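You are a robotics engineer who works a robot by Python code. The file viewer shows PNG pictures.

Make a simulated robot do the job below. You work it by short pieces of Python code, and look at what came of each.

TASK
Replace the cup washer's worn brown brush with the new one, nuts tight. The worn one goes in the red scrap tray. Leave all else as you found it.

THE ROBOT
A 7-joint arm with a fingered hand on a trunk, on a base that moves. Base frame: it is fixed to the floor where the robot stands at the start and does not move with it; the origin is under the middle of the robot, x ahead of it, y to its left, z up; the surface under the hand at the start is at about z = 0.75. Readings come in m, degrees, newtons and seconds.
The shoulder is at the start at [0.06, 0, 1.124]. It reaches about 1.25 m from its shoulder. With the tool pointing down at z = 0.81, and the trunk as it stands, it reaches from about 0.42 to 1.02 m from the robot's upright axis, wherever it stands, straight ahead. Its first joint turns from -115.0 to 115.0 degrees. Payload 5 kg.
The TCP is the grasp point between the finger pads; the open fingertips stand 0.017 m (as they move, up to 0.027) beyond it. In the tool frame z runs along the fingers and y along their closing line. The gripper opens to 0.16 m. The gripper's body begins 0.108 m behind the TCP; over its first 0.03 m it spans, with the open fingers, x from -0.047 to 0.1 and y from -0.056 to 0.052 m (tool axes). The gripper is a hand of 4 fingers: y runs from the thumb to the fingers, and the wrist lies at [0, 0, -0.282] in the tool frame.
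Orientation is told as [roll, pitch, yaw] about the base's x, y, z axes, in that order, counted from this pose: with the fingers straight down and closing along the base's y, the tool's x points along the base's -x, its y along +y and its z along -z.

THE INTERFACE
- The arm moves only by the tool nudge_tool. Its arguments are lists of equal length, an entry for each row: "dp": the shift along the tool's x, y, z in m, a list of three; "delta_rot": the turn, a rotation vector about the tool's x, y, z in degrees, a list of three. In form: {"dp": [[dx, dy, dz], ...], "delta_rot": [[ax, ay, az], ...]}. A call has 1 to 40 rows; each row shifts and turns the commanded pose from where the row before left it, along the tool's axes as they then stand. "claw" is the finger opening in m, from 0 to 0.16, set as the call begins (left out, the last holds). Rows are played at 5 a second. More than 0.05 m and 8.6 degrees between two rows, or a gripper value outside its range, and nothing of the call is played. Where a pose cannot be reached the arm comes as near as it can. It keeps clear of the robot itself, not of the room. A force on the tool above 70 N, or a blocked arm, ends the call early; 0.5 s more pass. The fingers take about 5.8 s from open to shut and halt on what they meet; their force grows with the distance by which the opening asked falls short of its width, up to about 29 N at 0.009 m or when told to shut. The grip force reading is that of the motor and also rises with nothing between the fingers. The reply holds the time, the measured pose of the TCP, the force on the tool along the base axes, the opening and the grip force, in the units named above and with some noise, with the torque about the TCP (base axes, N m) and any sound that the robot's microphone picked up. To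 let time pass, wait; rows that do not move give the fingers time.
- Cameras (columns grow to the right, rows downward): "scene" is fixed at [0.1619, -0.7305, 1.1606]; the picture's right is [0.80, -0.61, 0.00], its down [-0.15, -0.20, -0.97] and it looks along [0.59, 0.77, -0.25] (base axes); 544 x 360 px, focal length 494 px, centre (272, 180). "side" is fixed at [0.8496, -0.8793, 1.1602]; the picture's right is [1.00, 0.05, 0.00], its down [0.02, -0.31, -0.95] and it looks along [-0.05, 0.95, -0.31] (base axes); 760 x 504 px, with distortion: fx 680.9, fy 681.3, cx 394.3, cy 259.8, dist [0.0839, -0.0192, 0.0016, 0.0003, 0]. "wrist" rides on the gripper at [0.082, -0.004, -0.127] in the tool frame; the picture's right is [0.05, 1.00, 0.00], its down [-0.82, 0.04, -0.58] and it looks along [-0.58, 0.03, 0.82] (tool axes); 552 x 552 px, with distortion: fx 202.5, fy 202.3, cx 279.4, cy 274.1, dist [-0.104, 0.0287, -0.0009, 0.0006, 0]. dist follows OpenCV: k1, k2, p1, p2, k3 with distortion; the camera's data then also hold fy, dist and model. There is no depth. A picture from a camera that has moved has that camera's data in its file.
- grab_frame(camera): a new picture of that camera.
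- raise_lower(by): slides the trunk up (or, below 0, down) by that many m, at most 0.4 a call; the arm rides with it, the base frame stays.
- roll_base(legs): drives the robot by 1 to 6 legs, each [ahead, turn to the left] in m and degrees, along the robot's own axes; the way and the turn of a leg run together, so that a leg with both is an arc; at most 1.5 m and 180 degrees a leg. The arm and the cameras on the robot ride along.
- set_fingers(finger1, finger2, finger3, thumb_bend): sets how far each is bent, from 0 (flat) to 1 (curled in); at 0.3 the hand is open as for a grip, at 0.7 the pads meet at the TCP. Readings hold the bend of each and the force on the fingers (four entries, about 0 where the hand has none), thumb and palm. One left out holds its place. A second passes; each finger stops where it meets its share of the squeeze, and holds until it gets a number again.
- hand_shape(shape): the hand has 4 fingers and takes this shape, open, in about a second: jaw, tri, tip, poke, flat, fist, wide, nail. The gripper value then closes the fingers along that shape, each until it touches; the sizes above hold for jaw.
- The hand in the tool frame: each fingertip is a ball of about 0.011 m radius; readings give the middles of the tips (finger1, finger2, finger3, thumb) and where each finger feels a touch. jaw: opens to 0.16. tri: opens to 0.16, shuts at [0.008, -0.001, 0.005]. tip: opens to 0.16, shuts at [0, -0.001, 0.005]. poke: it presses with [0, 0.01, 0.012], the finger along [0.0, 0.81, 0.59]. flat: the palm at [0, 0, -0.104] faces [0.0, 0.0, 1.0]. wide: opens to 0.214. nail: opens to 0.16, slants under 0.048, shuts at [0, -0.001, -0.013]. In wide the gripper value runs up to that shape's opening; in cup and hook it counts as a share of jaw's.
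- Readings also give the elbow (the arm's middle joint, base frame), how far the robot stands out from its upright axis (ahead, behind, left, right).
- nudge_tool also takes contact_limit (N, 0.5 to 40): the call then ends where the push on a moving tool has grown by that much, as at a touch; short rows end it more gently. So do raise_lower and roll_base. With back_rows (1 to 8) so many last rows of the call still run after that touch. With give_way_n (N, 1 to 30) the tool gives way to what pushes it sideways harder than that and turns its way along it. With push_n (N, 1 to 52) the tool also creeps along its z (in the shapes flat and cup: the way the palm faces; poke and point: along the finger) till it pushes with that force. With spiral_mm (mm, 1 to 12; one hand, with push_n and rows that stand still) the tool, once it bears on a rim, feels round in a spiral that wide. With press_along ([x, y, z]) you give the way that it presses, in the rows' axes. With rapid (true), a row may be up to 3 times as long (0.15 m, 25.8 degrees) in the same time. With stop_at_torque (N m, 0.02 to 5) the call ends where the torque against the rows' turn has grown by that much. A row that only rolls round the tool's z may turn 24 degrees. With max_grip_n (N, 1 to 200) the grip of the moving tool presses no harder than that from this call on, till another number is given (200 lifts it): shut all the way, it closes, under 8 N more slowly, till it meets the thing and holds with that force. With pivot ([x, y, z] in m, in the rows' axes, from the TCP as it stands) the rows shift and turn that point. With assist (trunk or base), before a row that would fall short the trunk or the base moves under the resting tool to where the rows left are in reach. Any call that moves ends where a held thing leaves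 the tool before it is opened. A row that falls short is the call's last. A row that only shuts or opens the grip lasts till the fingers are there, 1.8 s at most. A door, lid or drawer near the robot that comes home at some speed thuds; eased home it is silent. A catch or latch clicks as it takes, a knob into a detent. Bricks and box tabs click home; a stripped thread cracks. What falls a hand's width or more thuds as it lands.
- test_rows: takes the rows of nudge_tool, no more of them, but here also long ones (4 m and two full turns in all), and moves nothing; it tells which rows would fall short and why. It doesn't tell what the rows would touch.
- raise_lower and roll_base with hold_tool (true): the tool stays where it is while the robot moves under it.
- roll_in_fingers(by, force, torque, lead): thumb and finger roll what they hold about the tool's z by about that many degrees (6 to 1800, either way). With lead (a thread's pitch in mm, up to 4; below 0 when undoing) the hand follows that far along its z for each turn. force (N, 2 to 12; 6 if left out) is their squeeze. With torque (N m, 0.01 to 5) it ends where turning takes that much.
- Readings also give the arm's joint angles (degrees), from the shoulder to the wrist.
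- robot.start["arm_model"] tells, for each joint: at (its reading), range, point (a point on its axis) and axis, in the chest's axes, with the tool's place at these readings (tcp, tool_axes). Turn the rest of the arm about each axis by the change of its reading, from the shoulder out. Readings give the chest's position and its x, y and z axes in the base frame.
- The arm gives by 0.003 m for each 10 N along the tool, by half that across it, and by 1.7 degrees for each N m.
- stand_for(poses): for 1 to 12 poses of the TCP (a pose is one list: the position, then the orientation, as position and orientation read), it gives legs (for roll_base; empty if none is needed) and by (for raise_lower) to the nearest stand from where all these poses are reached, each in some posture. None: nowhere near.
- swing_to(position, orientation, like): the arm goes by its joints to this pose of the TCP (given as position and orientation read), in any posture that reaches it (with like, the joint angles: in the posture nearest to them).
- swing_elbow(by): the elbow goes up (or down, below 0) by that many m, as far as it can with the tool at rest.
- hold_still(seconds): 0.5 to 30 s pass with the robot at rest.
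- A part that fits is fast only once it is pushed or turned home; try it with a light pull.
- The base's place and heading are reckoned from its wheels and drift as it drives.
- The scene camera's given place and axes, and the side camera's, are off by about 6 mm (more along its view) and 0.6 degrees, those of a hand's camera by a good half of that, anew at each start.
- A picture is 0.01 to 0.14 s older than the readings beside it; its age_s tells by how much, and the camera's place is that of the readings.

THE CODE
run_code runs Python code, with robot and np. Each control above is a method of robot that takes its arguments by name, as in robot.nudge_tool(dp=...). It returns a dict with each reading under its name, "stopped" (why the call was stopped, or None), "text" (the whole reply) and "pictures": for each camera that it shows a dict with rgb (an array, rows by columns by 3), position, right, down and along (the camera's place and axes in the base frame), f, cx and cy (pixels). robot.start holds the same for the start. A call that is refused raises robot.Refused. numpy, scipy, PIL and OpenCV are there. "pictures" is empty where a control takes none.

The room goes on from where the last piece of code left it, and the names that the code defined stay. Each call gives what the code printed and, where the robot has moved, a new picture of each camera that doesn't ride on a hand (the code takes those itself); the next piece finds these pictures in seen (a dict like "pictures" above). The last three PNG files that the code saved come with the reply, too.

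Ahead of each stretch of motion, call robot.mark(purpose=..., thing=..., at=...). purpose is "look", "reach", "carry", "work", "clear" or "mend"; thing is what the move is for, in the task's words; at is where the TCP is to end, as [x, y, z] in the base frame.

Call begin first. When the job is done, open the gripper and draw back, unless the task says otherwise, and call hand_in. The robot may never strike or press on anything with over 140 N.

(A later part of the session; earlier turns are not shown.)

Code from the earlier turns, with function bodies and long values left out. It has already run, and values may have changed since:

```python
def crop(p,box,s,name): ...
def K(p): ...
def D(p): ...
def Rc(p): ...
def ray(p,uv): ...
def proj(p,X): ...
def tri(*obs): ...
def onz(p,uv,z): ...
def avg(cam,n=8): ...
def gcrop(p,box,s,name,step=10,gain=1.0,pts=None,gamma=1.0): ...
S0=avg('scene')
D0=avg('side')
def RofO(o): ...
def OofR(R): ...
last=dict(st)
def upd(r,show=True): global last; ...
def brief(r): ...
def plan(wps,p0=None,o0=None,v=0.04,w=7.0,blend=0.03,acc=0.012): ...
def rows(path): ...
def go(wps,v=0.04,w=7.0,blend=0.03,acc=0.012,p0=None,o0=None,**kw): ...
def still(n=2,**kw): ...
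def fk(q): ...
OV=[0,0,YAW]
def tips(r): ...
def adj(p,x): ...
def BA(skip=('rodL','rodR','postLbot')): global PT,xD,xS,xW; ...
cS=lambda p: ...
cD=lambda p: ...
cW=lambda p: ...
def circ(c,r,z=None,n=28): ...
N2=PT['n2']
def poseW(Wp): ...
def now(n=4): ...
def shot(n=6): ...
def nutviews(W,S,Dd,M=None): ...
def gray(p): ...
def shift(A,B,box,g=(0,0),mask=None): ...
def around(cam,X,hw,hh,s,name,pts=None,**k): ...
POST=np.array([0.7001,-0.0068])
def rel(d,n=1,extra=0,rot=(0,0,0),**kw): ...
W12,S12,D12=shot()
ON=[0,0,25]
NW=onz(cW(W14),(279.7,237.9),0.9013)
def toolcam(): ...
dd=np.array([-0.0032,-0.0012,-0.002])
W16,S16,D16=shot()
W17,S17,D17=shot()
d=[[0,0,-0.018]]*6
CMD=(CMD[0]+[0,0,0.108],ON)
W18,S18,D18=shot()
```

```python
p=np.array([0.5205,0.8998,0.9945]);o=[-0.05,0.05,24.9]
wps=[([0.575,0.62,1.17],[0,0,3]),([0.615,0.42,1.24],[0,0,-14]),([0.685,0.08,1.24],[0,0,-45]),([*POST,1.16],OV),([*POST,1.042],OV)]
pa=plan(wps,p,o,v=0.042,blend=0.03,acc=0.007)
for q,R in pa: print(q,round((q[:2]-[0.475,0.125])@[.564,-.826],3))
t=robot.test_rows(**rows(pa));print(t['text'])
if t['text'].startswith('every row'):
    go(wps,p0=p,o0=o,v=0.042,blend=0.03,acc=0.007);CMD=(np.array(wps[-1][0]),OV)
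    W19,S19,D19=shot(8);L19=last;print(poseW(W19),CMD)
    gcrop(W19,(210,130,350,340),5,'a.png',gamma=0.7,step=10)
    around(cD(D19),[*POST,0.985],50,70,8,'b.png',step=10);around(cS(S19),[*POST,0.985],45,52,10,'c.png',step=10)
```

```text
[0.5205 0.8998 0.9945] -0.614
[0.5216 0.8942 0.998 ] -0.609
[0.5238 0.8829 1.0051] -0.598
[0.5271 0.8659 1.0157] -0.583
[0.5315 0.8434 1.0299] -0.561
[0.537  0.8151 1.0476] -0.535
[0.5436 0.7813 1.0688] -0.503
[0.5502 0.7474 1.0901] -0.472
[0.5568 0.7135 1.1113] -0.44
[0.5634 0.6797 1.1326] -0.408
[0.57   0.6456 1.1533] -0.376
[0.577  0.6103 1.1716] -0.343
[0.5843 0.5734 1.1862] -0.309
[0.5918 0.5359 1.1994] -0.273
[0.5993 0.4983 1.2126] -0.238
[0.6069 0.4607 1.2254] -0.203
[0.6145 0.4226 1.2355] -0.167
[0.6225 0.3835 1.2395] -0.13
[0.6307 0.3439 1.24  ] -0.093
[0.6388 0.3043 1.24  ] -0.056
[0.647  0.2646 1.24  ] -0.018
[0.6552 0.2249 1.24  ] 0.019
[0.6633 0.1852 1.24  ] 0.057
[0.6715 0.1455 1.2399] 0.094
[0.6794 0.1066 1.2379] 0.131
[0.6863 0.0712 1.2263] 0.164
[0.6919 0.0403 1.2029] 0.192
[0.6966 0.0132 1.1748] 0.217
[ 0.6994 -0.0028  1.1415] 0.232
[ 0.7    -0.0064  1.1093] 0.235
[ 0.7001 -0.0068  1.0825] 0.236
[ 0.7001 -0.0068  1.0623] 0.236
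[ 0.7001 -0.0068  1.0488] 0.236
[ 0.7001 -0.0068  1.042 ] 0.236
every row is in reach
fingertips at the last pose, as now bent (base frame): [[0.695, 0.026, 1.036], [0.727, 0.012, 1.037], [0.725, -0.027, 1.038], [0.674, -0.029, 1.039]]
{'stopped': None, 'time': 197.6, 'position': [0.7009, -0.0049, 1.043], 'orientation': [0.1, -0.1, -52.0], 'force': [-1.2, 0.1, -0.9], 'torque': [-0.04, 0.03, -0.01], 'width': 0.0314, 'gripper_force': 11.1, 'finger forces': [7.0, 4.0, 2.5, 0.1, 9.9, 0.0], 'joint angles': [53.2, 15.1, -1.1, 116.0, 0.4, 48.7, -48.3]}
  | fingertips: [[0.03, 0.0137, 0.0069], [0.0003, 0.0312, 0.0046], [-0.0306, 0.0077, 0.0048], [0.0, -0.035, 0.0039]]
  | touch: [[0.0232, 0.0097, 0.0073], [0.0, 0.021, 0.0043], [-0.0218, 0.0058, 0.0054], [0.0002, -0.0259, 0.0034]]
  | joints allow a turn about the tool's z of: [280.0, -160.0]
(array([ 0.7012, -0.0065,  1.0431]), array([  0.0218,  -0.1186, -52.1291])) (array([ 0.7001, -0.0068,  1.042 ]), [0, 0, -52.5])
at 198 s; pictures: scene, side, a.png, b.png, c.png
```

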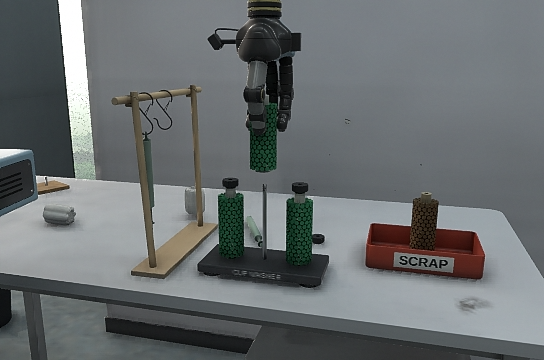

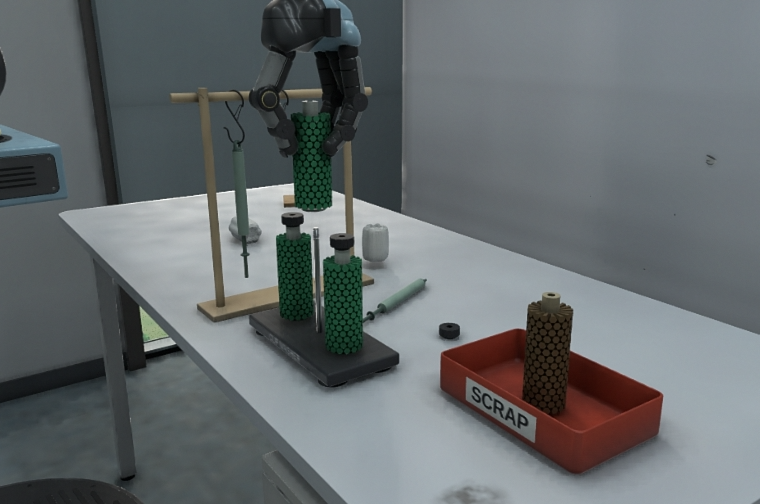

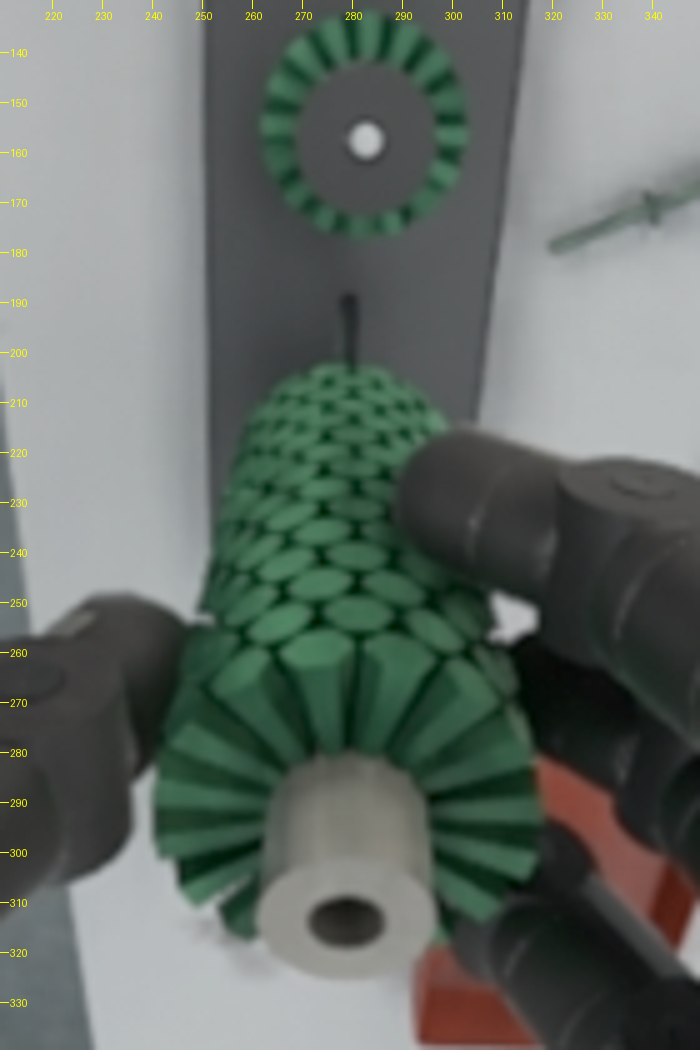

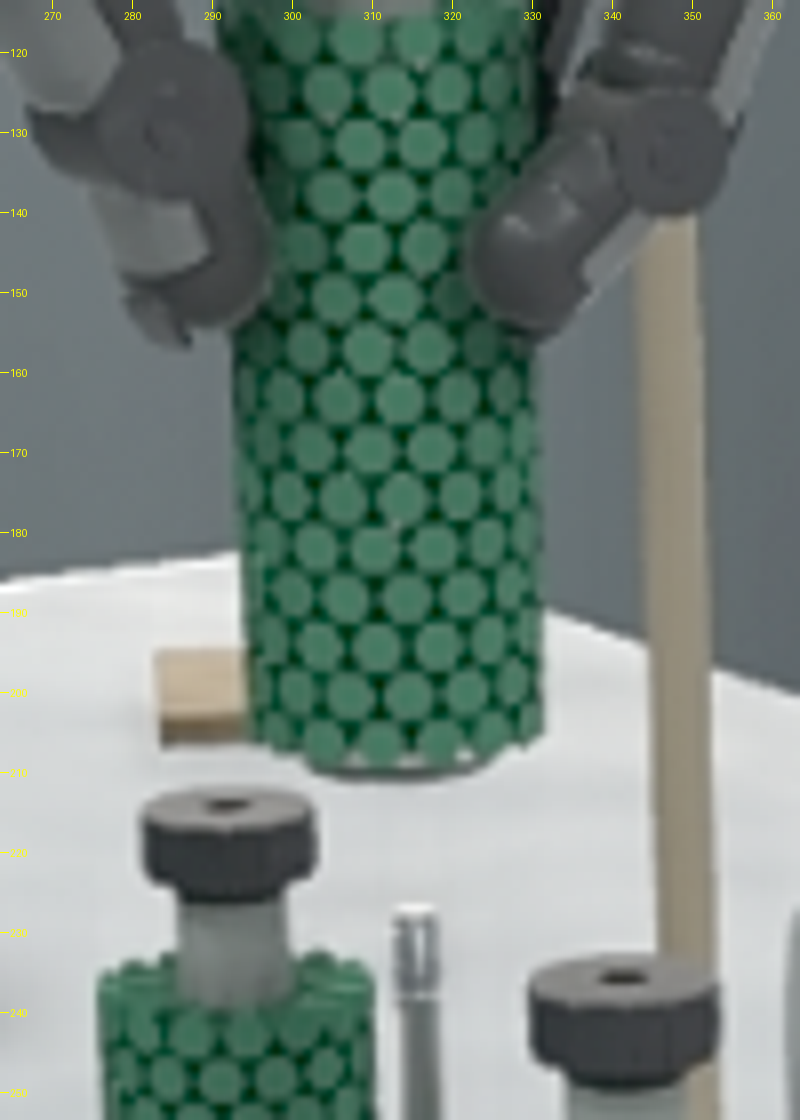

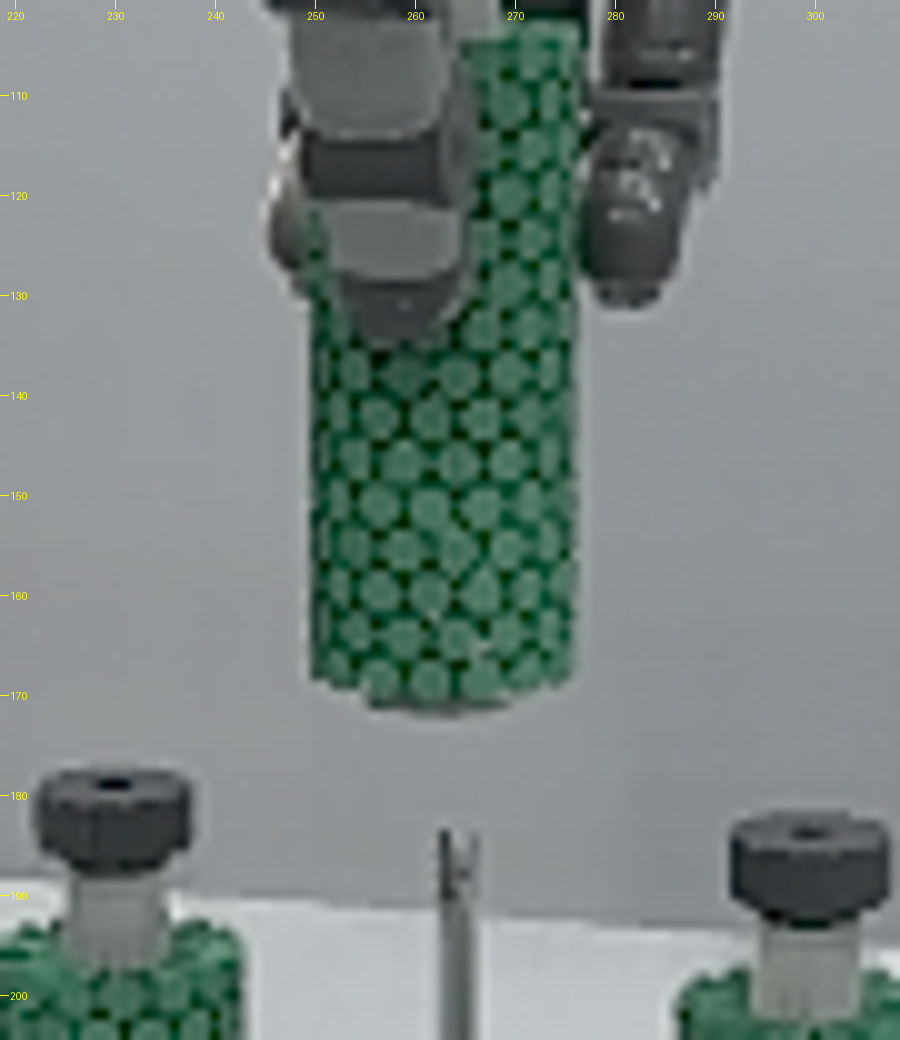

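```python
def edge(row,u0,sign,hw=3):
    g=sign*np.diff(row); i0=int(round(u0-.5)); seg=g[i0-hw:i0+hw+1]; i=i0-hw+int(np.argmax(seg))
    w_=np.clip(g[i-1:i+2],0,None); return (w_@np.arange(i-1,i+2))/max(w_.sum(),1e-6)+.5
def centres(p,vs,uc,half,ch=0,hw=3):
    a=p['rgb'][:,:,ch].astype(float); out=[]
    for v in vs:
        l=edge(a[v],uc(v)-half,-1,hw); r_=edge(a[v],uc(v)+half,1,hw); out.append((v,(l+r_)/2,r_-l))
    return np.array(out)
def axis_u(cam):
    zs=np.linspace(.76,1.12,60);uv=proj(cam,np.c_[np.full(60,POST[0]),np.full(60,POST[1]),zs])[::-1]
    return (lambda v:np.interp(v,uv[:,1],uv[:,0])),(lambda v:np.interp(v,uv[:,1],zs[::-1]))
uS,zS=axis_u(cS(S0));uD,zD=axis_u(cD(D0))
def rep(p,uf,zf,bands,off,half,ch=0,hw=3):
    o=[]
    for a,b in bands:
        c=centres(p,range(a,b),lambda v:uf(v)+off,half,ch,hw); e=c[:,1]-uf(c[:,0])
        print('  v',a,b,'z %.3f'%zf((a+b)/2),'du %.2f +- %.2f  w %.2f'%(np.mean(e),np.std(e),c[:,2].mean())); o.append(np.mean(e))
    return o
print('post S');rep(S19,uS,zS,[(194,210),(210,228),(228,240)],0,2,1,1)
print('post D');rep(D19,uD,zD,[(229,237),(240,256),(258,280)],0,2.7,1,1)
print('brush S');rep(S19,uS,zS,[(133,142),(142,151),(151,159),(159,168)],-1.4,13.2)
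print('brush D');rep(D19,uD,zD,[(158,170),(170,182),(184,194),(192,205)],-2,19)
print('brown on post S');rep(S0,uS,zS,[(200,214),(234,242)],0,12.7)
print('brown lifted S');rep(S12,uS,zS,[(130,148),(148,166)],0,13)
print('brown lifted D');rep(D12,uD,zD,[(155,180),(188,202)],0,18.7)
def Jxy(z):
    X=np.array([*POST,z]);return np.array([[ (proj(c,X+e*.001)[0,0]-proj(c,X)[0,0]) for e in np.eye(3)[:2]] for c in(cS(S0),cD(D0))])
print(Jxy(.95),np.linalg.inv(Jxy(.95)))
```

```text
post S
  v 194 210 z 0.890 du 0.12 +- 0.03  w 3.63
  v 210 228 z 0.856 du 0.05 +- 0.01  w 3.63
  v 228 240 z 0.826 du 0.15 +- 0.07  w 3.47
post D
  v 229 237 z 0.919 du 0.14 +- 0.08  w 5.53
  v 240 256 z 0.898 du 0.16 +- 0.06  w 4.76
  v 258 280 z 0.868 du 0.17 +- 0.15  w 4.60
brush S
  v 133 142 z 1.013 du -1.26 +- 0.13  w 26.57
  v 142 151 z 0.997 du -1.29 +- 0.09  w 26.49
  v 151 159 z 0.981 du -1.25 +- 0.17  w 26.56
  v 159 168 z 0.965 du -1.40 +- 0.08  w 26.36
brush D
  v 158 170 z 1.012 du -1.75 +- 0.61  w 37.04
  v 170 182 z 0.996 du -1.81 +- 0.61  w 36.61
  v 184 194 z 0.979 du -1.51 +- 0.19  w 37.27
  v 192 205 z 0.966 du -1.36 +- 0.14  w 37.27
brown on post S
  v 200 214 z 0.880 du 0.03 +- 0.06  w 25.65
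  v 234 242 z 0.818 du -0.07 +- 0.02  w 25.20
brown lifted S
  v 130 148 z 1.011 du 0.69 +- 0.14  w 26.48
  v 148 166 z 0.977 du 0.41 +- 0.08  w 26.17
brown lifted D
  v 155 180 z 1.007 du -0.76 +- 1.38  w 39.75
  v 188 202 z 0.971 du -0.99 +- 0.68  w 40.02
[[ 0.4294 -0.3222]
 [ 0.7526  0.1136]] [[ 0.39    1.1063]
 [-2.5842  1.4743]]
at 198 s; pictures: none, as the robot has not moved
```

```python
rel([0.0022,-0.0016,-0.018],3)
W20,S20,D20=shot(8);L20=last;print(poseW(W20))
print('brush S');a=rep(S20,uS,zS,[(143,155),(155,166),(166,177)],0,13.2)
print('brush D');b=rep(D20,uD,zD,[(170,182),(184,194),(192,205),(206,212)],0,18.7)
gcrop(W20,(245,175,315,245),14,'a.png',gamma=0.7,step=5,pts=proj(cW(W20),np.vstack([circ(N2,.025,.937),[[*POST,z] for z in np.linspace(.775,.93,12)]])))
around(cD(D20),[*POST,0.945],35,35,14,'b.png',step=5);around(cS(S20),[*POST,0.945],28,28,18,'c.png',step=5)
```

```text
{'stopped': None, 'time': 198.6, 'position': [0.7052, -0.0078, 1.0239], 'orientation': [0.1, -0.1, -52.0], 'force': [0.0, -0.2, -1.3], 'torque': [-0.01, 0.02, -0.01], 'width': 0.0314, 'gripper_force': 11.4, 'finger forces': [7.0, 4.0, 2.5, 0.1, 9.9, 0.0], 'joint angles': [53.4, 16.8, -1.2, 116.4, 0.5, 46.7, -48.6]}
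  | fingertips: [[0.03, 0.0137, 0.0069], [0.0003, 0.0312, 0.0046], [-0.0306, 0.0077, 0.0048], [0.0, -0.035, 0.0039]]
  | touch: [[0.0235, 0.0104, 0.0074], [0.0001, 0.0222, 0.0051], [-0.0215, 0.0055, 0.0051], [0.0011, -0.0254, 0.0041]]
  | joints allow a turn about the tool's z of: [280.0, -160.0]
(array([ 0.7032, -0.0094,  1.0245]), array([  0.0389,   0.0123, -52.1474]))
brush S
  v 143 155 z 0.992 du 0.90 +- 0.17  w 26.63
  v 155 166 z 0.970 du 0.81 +- 0.17  w 26.52
  v 166 177 z 0.950 du 0.84 +- 0.16  w 26.41
brush D
  v 170 182 z 0.996 du 0.90 +- 0.25  w 38.27
  v 184 194 z 0.979 du 0.65 +- 0.15  w 37.56
  v 192 205 z 0.966 du 0.64 +- 0.18  w 37.63
  v 206 212 z 0.952 du 0.80 +- 0.07  w 37.59
at 199 s; pictures: scene, side, a.png, b.png, c.png
```

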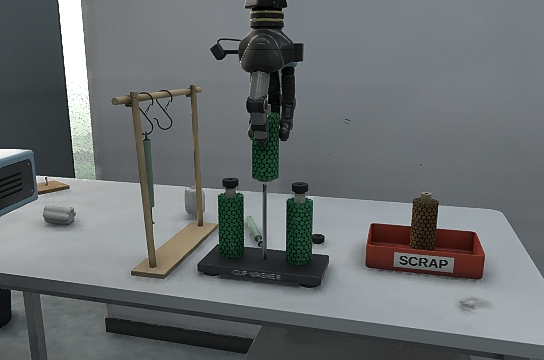

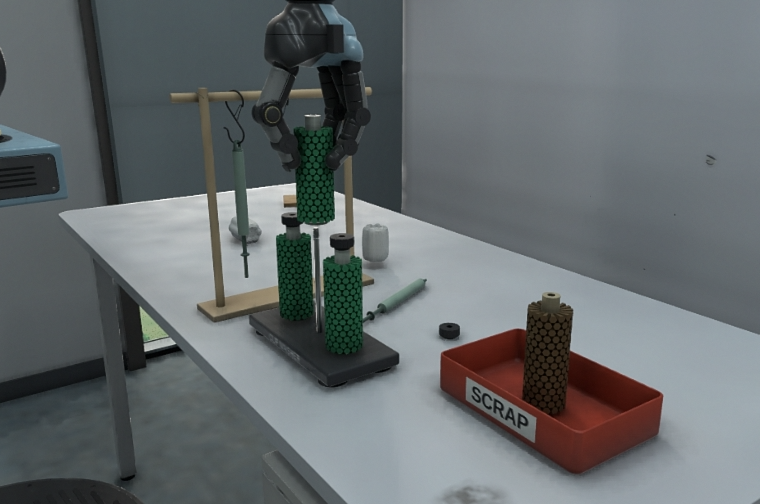

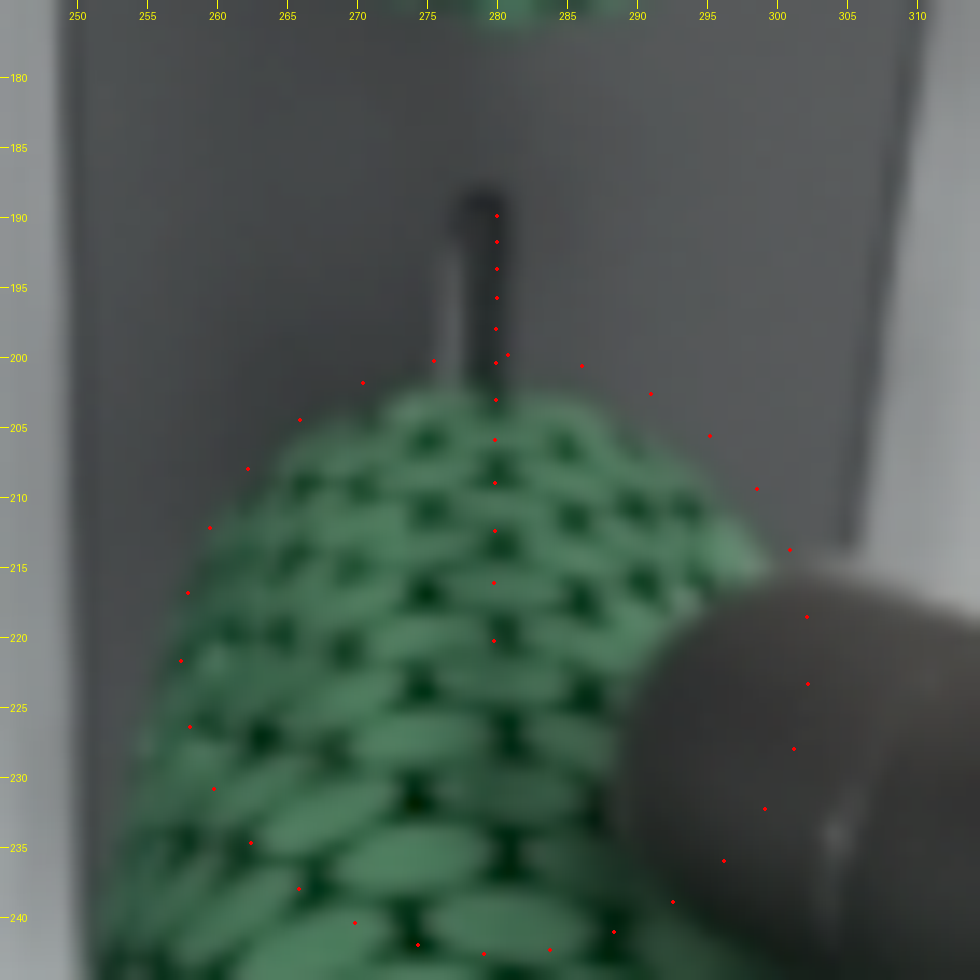

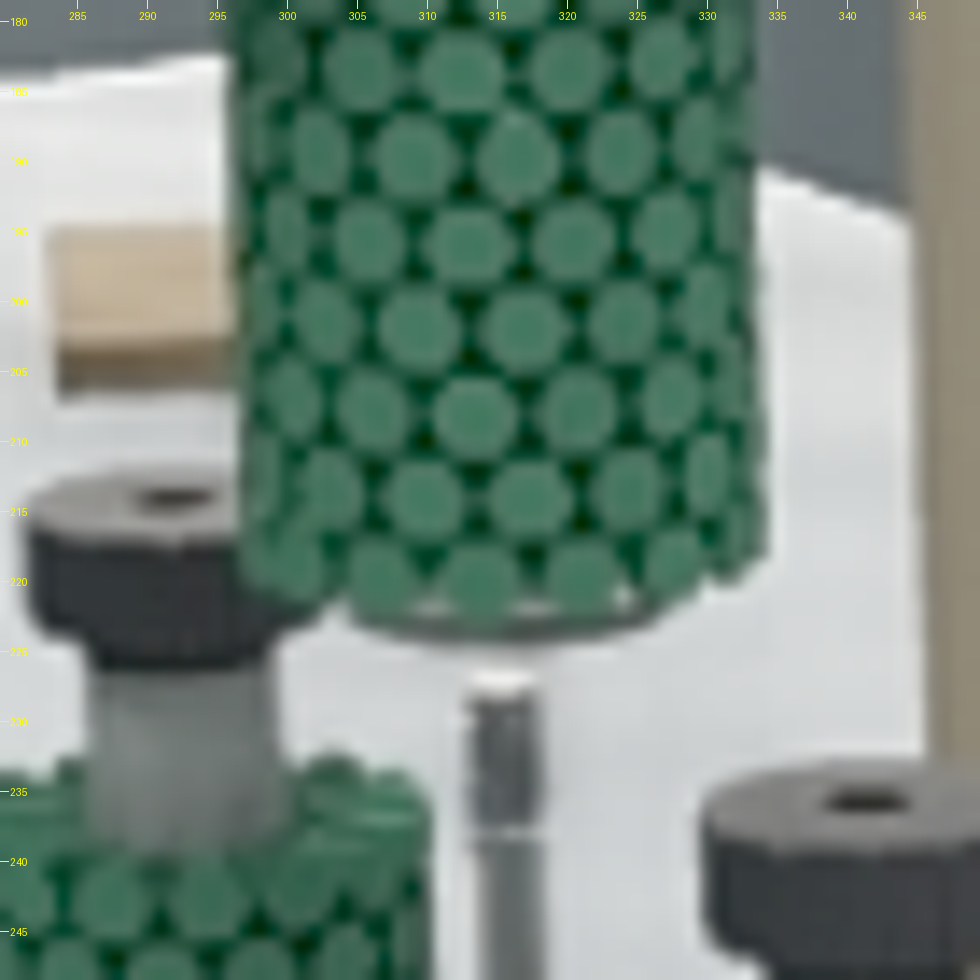

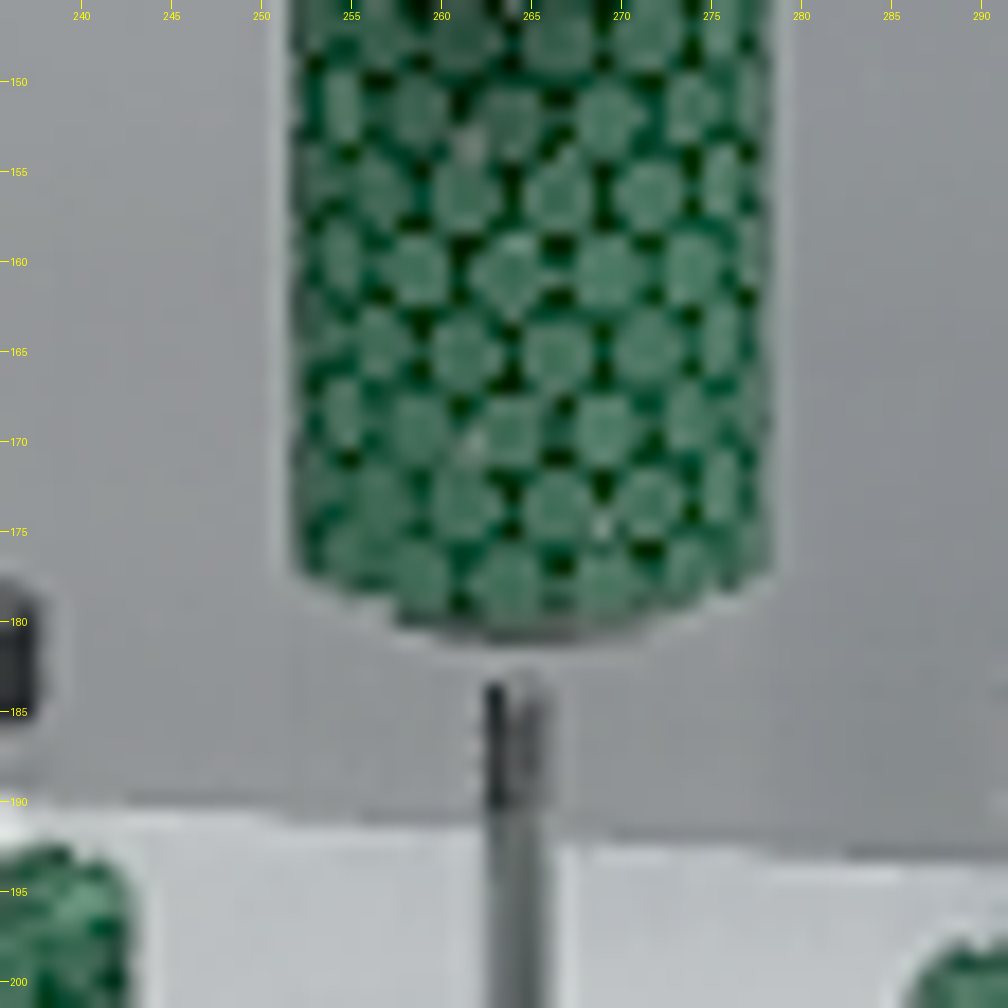

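```python
def relrows(ds,**kw):
    R=RofO([0,0,last['orientation'][2]])
    return brief(robot.nudge_tool(dp=[(R.T@np.array(x,float)).tolist() for x in ds],delta_rot=[[0,0,0]]*len(ds),**kw))
relrows([[-0.0008,0.0009,-0.0015]]+[[0,0,-0.0015]]*7+[[0,0,-0.003]]*5,contact_limit=2.5)
W21,S21,D21=shot(8);L21=last;print(poseW(W21))
print('brush S');a=rep(S21,uS,zS,[(160,170),(170,178)],0,13.2)
print('brush D');b=rep(D21,uD,zD,[(192,205),(206,212)],0,18.7)
around(cD(D21),[*POST,0.945],35,35,14,'b.png',step=5);around(cS(S21),[*POST,0.945],28,28,18,'c.png',step=5)
```

```text
{'stopped': None, 'time': 201.7, 'position': [0.7023, -0.0079, 0.9974], 'orientation': [0.1, -0.1, -52.0], 'force': [0.2, -0.5, -0.5], 'torque': [0.01, 0.0, 0.01], 'width': 0.0314, 'gripper_force': 11.0, 'finger forces': [7.1, 3.9, 2.5, 0.0, 10.0, 0.0], 'joint angles': [53.3, 18.7, -1.3, 117.8, 0.6, 43.4, -48.7]}
  | fingertips: [[0.03, 0.0137, 0.0069], [0.0003, 0.0312, 0.0046], [-0.0306, 0.0077, 0.0048], [0.0, -0.035, 0.0039]]
  | touch: [[0.0228, 0.01, 0.0069], [0.0002, 0.0217, 0.0049], [-0.0222, 0.0063, 0.0047], [0.0003, -0.026, 0.0037]]
  | joints allow a turn about the tool's z of: [280.0, -160.0]
(array([ 0.7034, -0.0092,  0.9989]), array([  0.0634,  -0.0403, -52.1358]))
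brush S
  v 160 170 z 0.962 du 0.17 +- 0.08  w 26.31
  v 170 178 z 0.945 du 0.19 +- 0.11  w 26.19
brush D
  v 192 205 z 0.966 du -0.05 +- 0.12  w 37.46
  v 206 212 z 0.952 du -0.26 +- 0.05  w 37.62
at 202 s; pictures: scene, side, b.png, c.png
```

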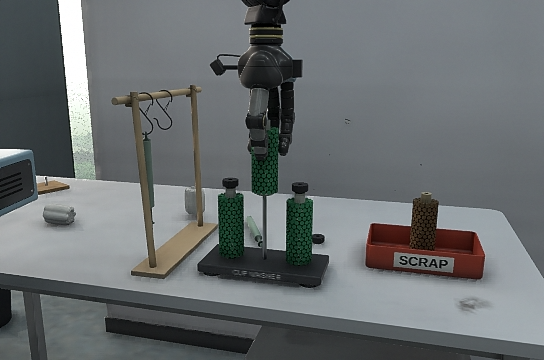

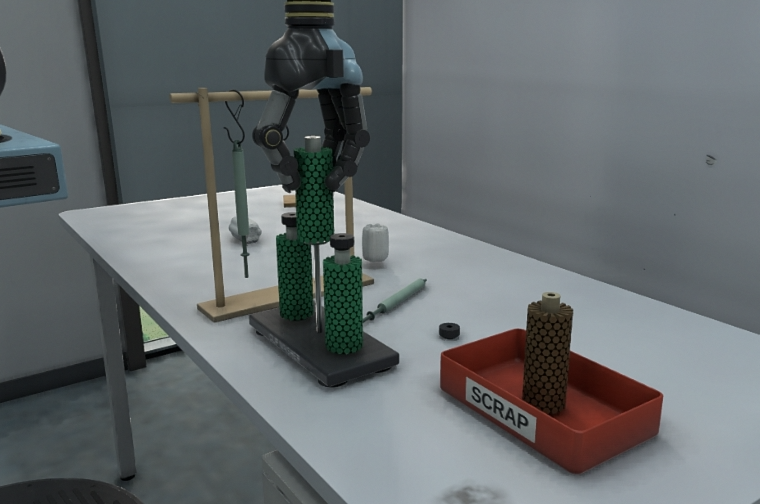

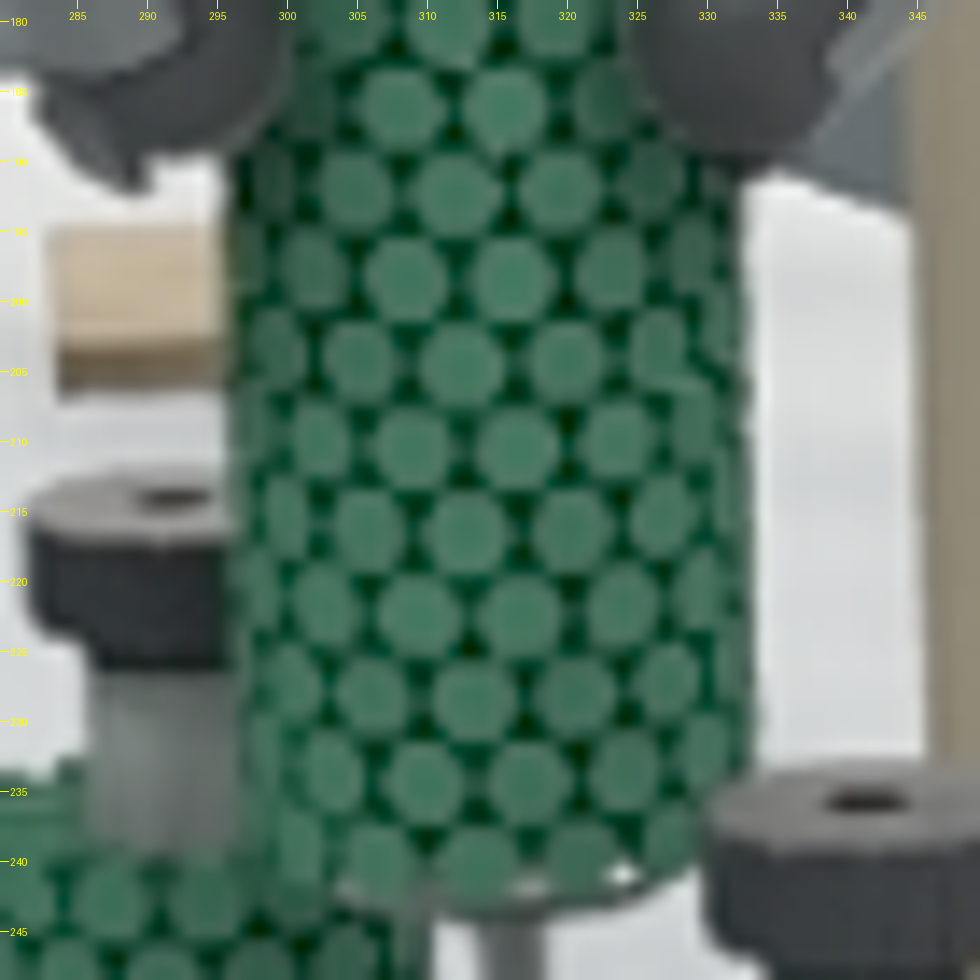

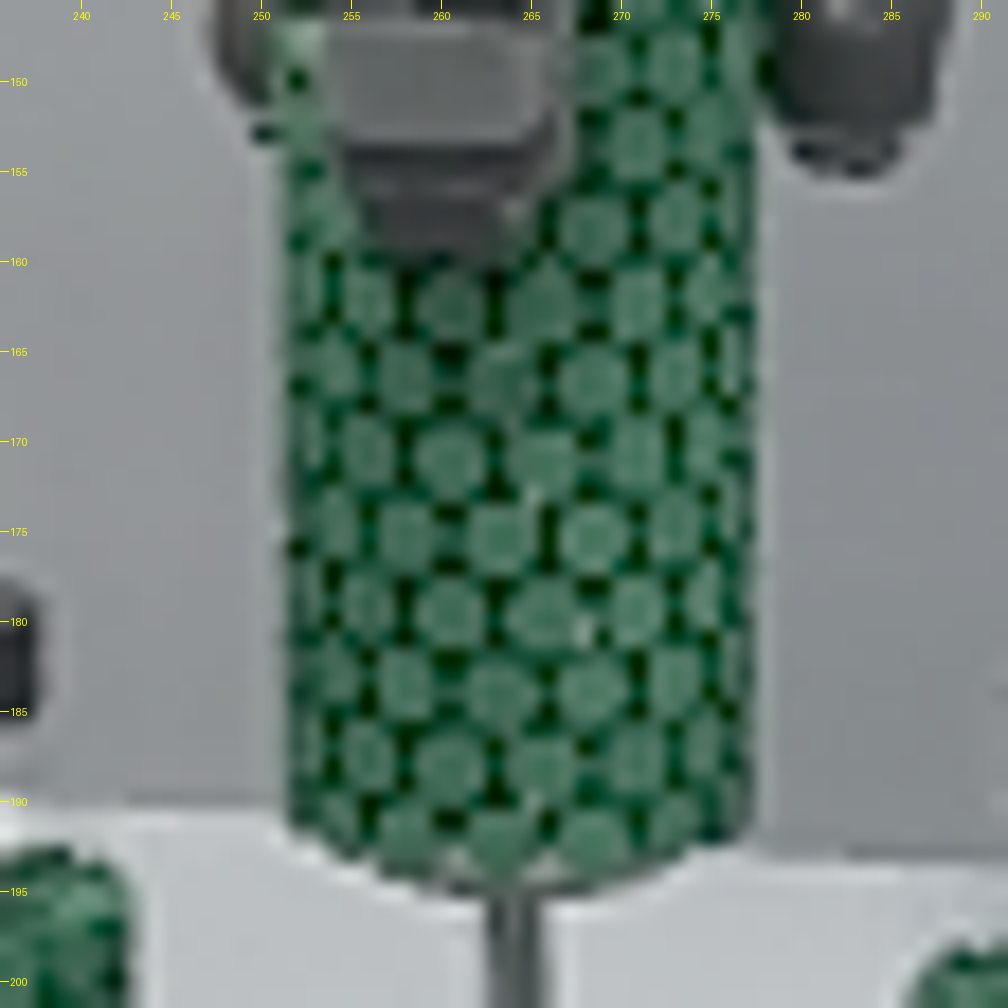

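```python
relrows([[0.0002,0.0003,-0.02]]+[[0,0,-0.02]]*5+[[0,0,-0.003]]*2+[[0,0,-0.0012]]*10,contact_limit=4)
W22,S22,D22=shot(6);L22=last;print(poseW(W22))
gcrop(W22,(220,230,340,350),9,'a.png',gamma=0.7)
around(cD(D22),[*POST,0.86],60,75,7,'b.png',step=10);around(cS(S22),[*POST,0.86],55,55,9,'c.png',step=10)
```

```text
{'stopped': "stopped in row 4: the force on the tool changed by as much as was asked; the commanded pose now lies on the row's line, as far along as the tool got", 'time': 205.2, 'position': [0.7039, -0.0087, 0.9297], 'orientation': [0.0, 0.0, -52.0], 'force': [-1.6, 1.6, 0.1], 'torque': [-0.01, 0.04, -0.02], 'width': 0.0311, 'gripper_force': 16.2, 'finger forces': [8.3, 5.2, 2.6, 0.1, 13.6, 0.0], 'joint angles': [54.4, 24.5, 0.0, 119.8, 0.0, 35.6, -48.1]}
  | fingertips: [[0.03, 0.0137, 0.0069], [0.0003, 0.0312, 0.0046], [-0.0297, 0.0077, 0.0056], [0.0, -0.035, 0.0039]]
  | touch: [[0.0234, 0.01, 0.0068], [0.0, 0.0221, 0.0055], [-0.0219, 0.0062, 0.0051], [0.0008, -0.0258, 0.0041]]
  | joints allow a turn about the tool's z of: [280.0, -170.0]
  | stopped in row 4: the force on the tool changed by as much as was asked; the commanded pose now lies on the row's line, as far along as the tool got
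(array([ 0.7048, -0.0092,  0.9305]), array([  0.0991,  -0.021 , -52.1604]))
at 205 s; pictures: scene, side, a.png, b.png, c.png
```

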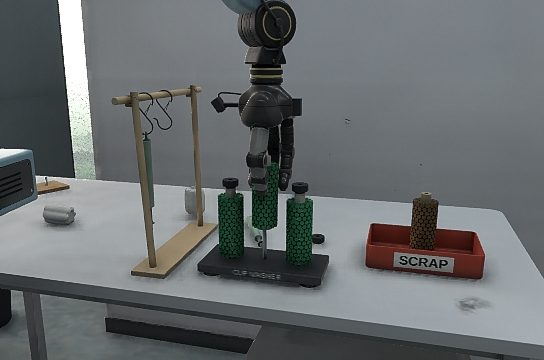

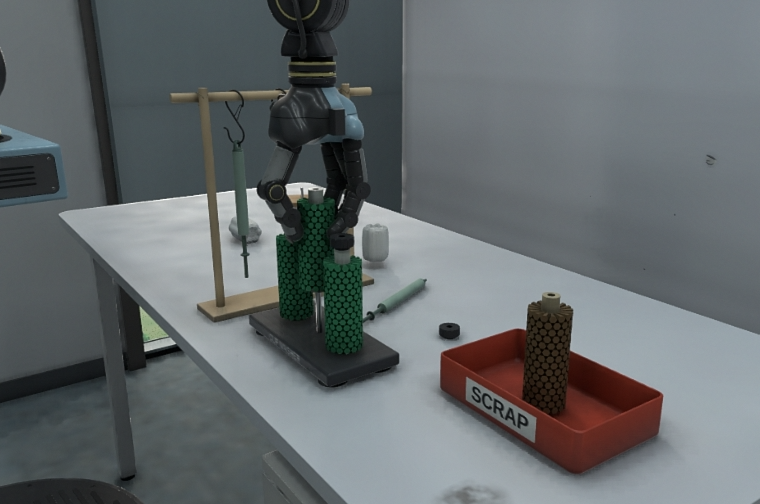

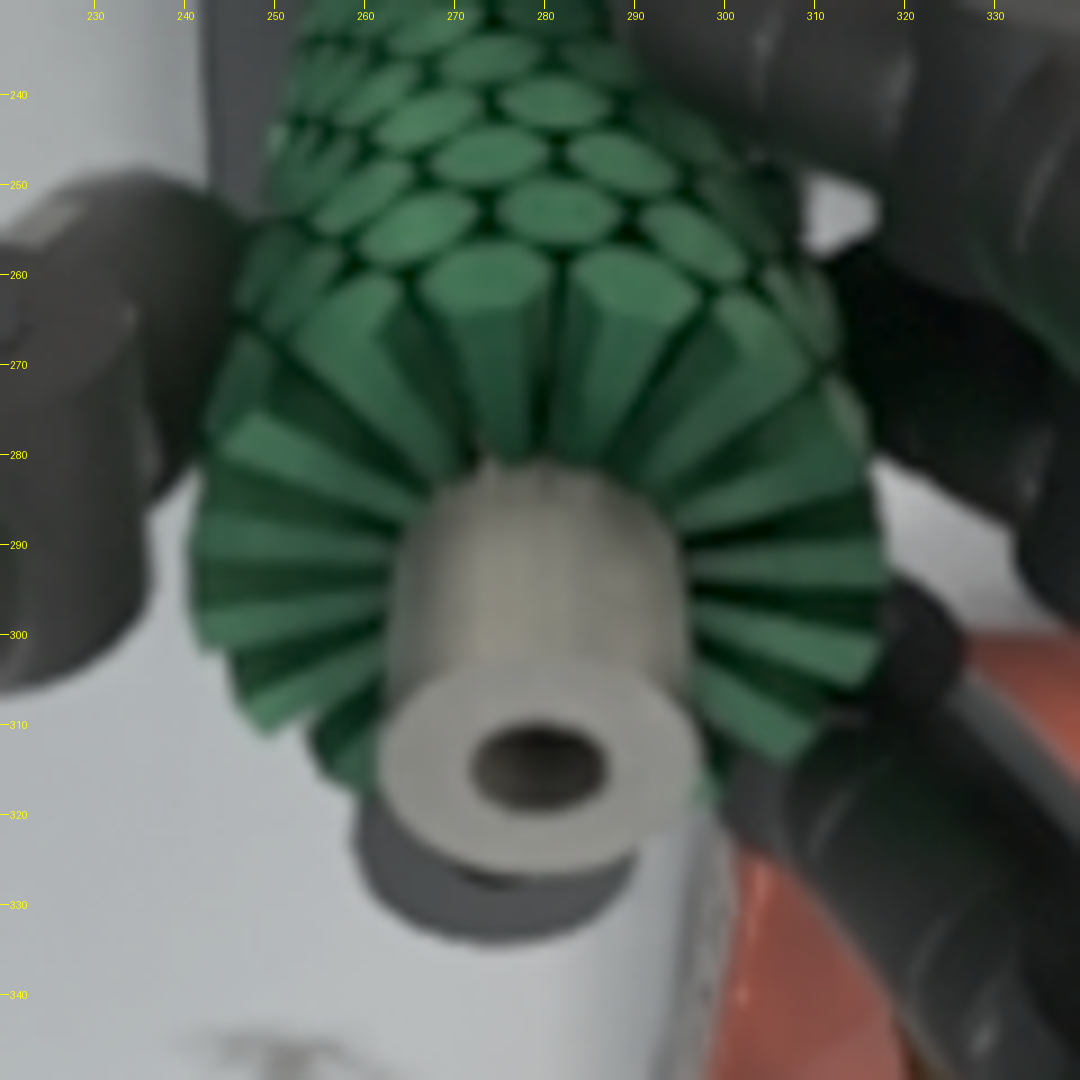

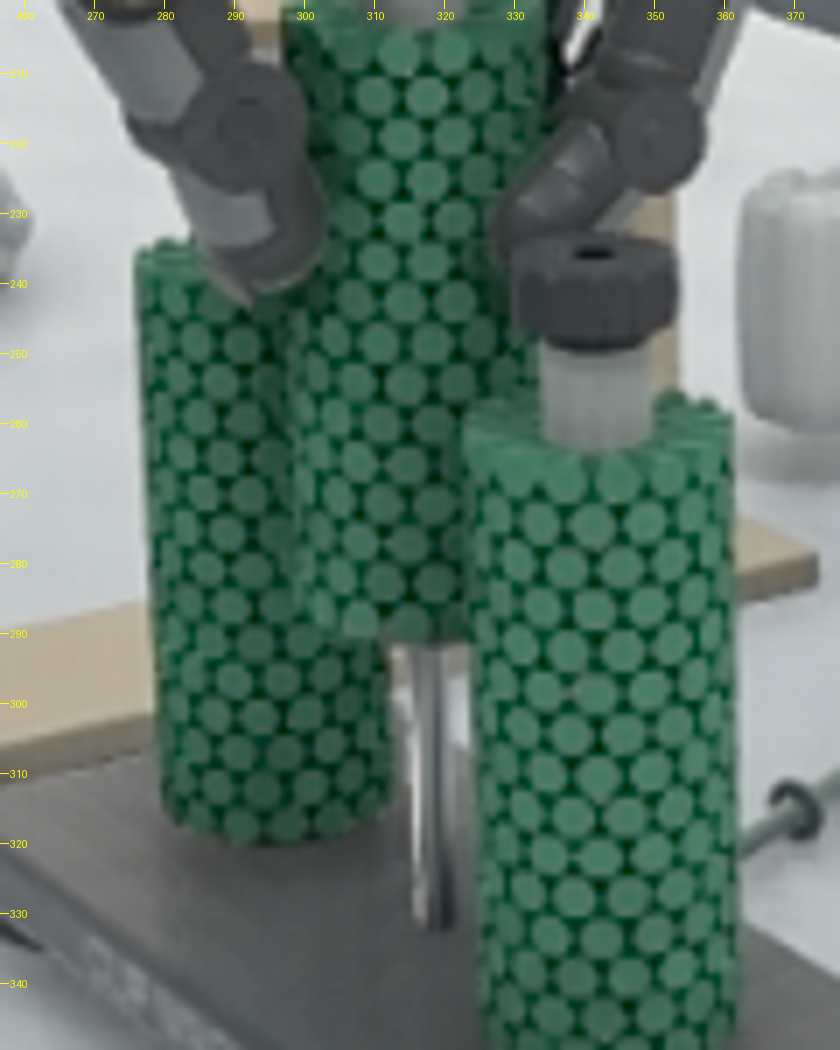

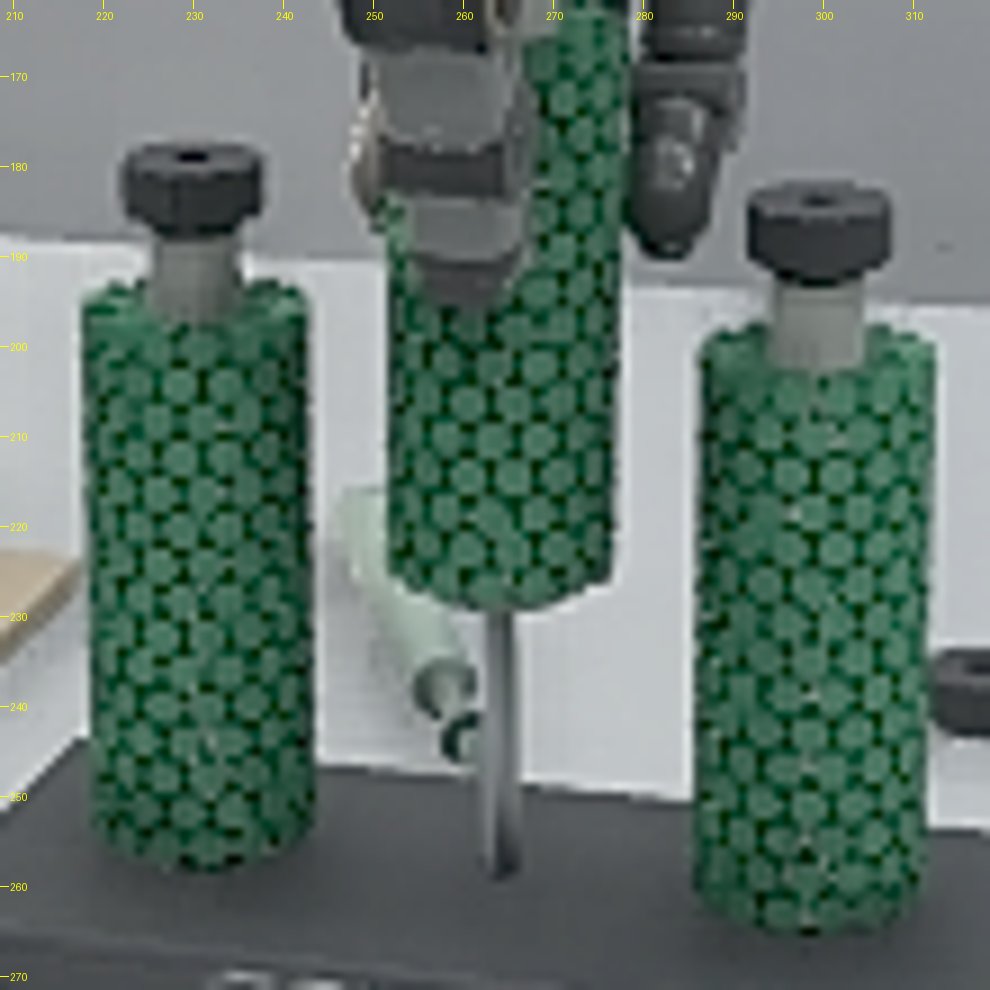

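```python
relrows([[-0.0012,0.0010,-0.004]]+[[-0.0002,0.0001,-0.016]]*3+[[0,0,-0.003]]*2+[[0,0,-0.0012]]*10,contact_limit=5)
W22,S22,D22=shot(6);L22=last;print(poseW(W22))
gcrop(W22,(220,230,340,350),9,'a.png',gamma=0.7)
around(cD(D22),[*POST,0.86],60,75,7,'b.png',step=10);around(cS(S22),[*POST,0.86],55,55,9,'c.png',step=10)
```

```text
{'stopped': "stopped in row 4: the force on the tool changed by as much as was asked; the commanded pose now lies on the row's line, as far along as the tool got", 'time': 207.7, 'position': [0.7016, -0.0071, 0.8941], 'orientation': [0.1, -0.1, -52.0], 'force': [1.0, -2.2, -0.1], 'torque': [0.0, -0.03, 0.02], 'width': 0.0307, 'gripper_force': 16.2, 'finger forces': [7.1, 5.2, 3.7, 0.1, 13.8, 0.0], 'joint angles': [54.3, 27.7, 0.0, 120.8, 0.0, 31.3, -48.1]}
  | fingertips: [[0.0304, 0.0134, 0.0076], [0.0003, 0.0308, 0.0066], [-0.0303, 0.0064, 0.0046], [0.0, -0.035, 0.0039]]
  | touch: [[0.0234, 0.0099, 0.0062], [0.0007, 0.0222, 0.0049], [-0.0221, 0.0066, 0.005], [0.0004, -0.0267, 0.0037]]
  | joints allow a turn about the tool's z of: [280.0, -180.0]
  | stopped in row 4: the force on the tool changed by as much as was asked; the commanded pose now lies on the row's line, as far along as the tool got
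(array([ 0.7029, -0.0069,  0.8952]), array([  0.1144,  -0.054 , -52.1494]))
at 208 s; pictures: scene, side, a.png, b.png, c.png
```

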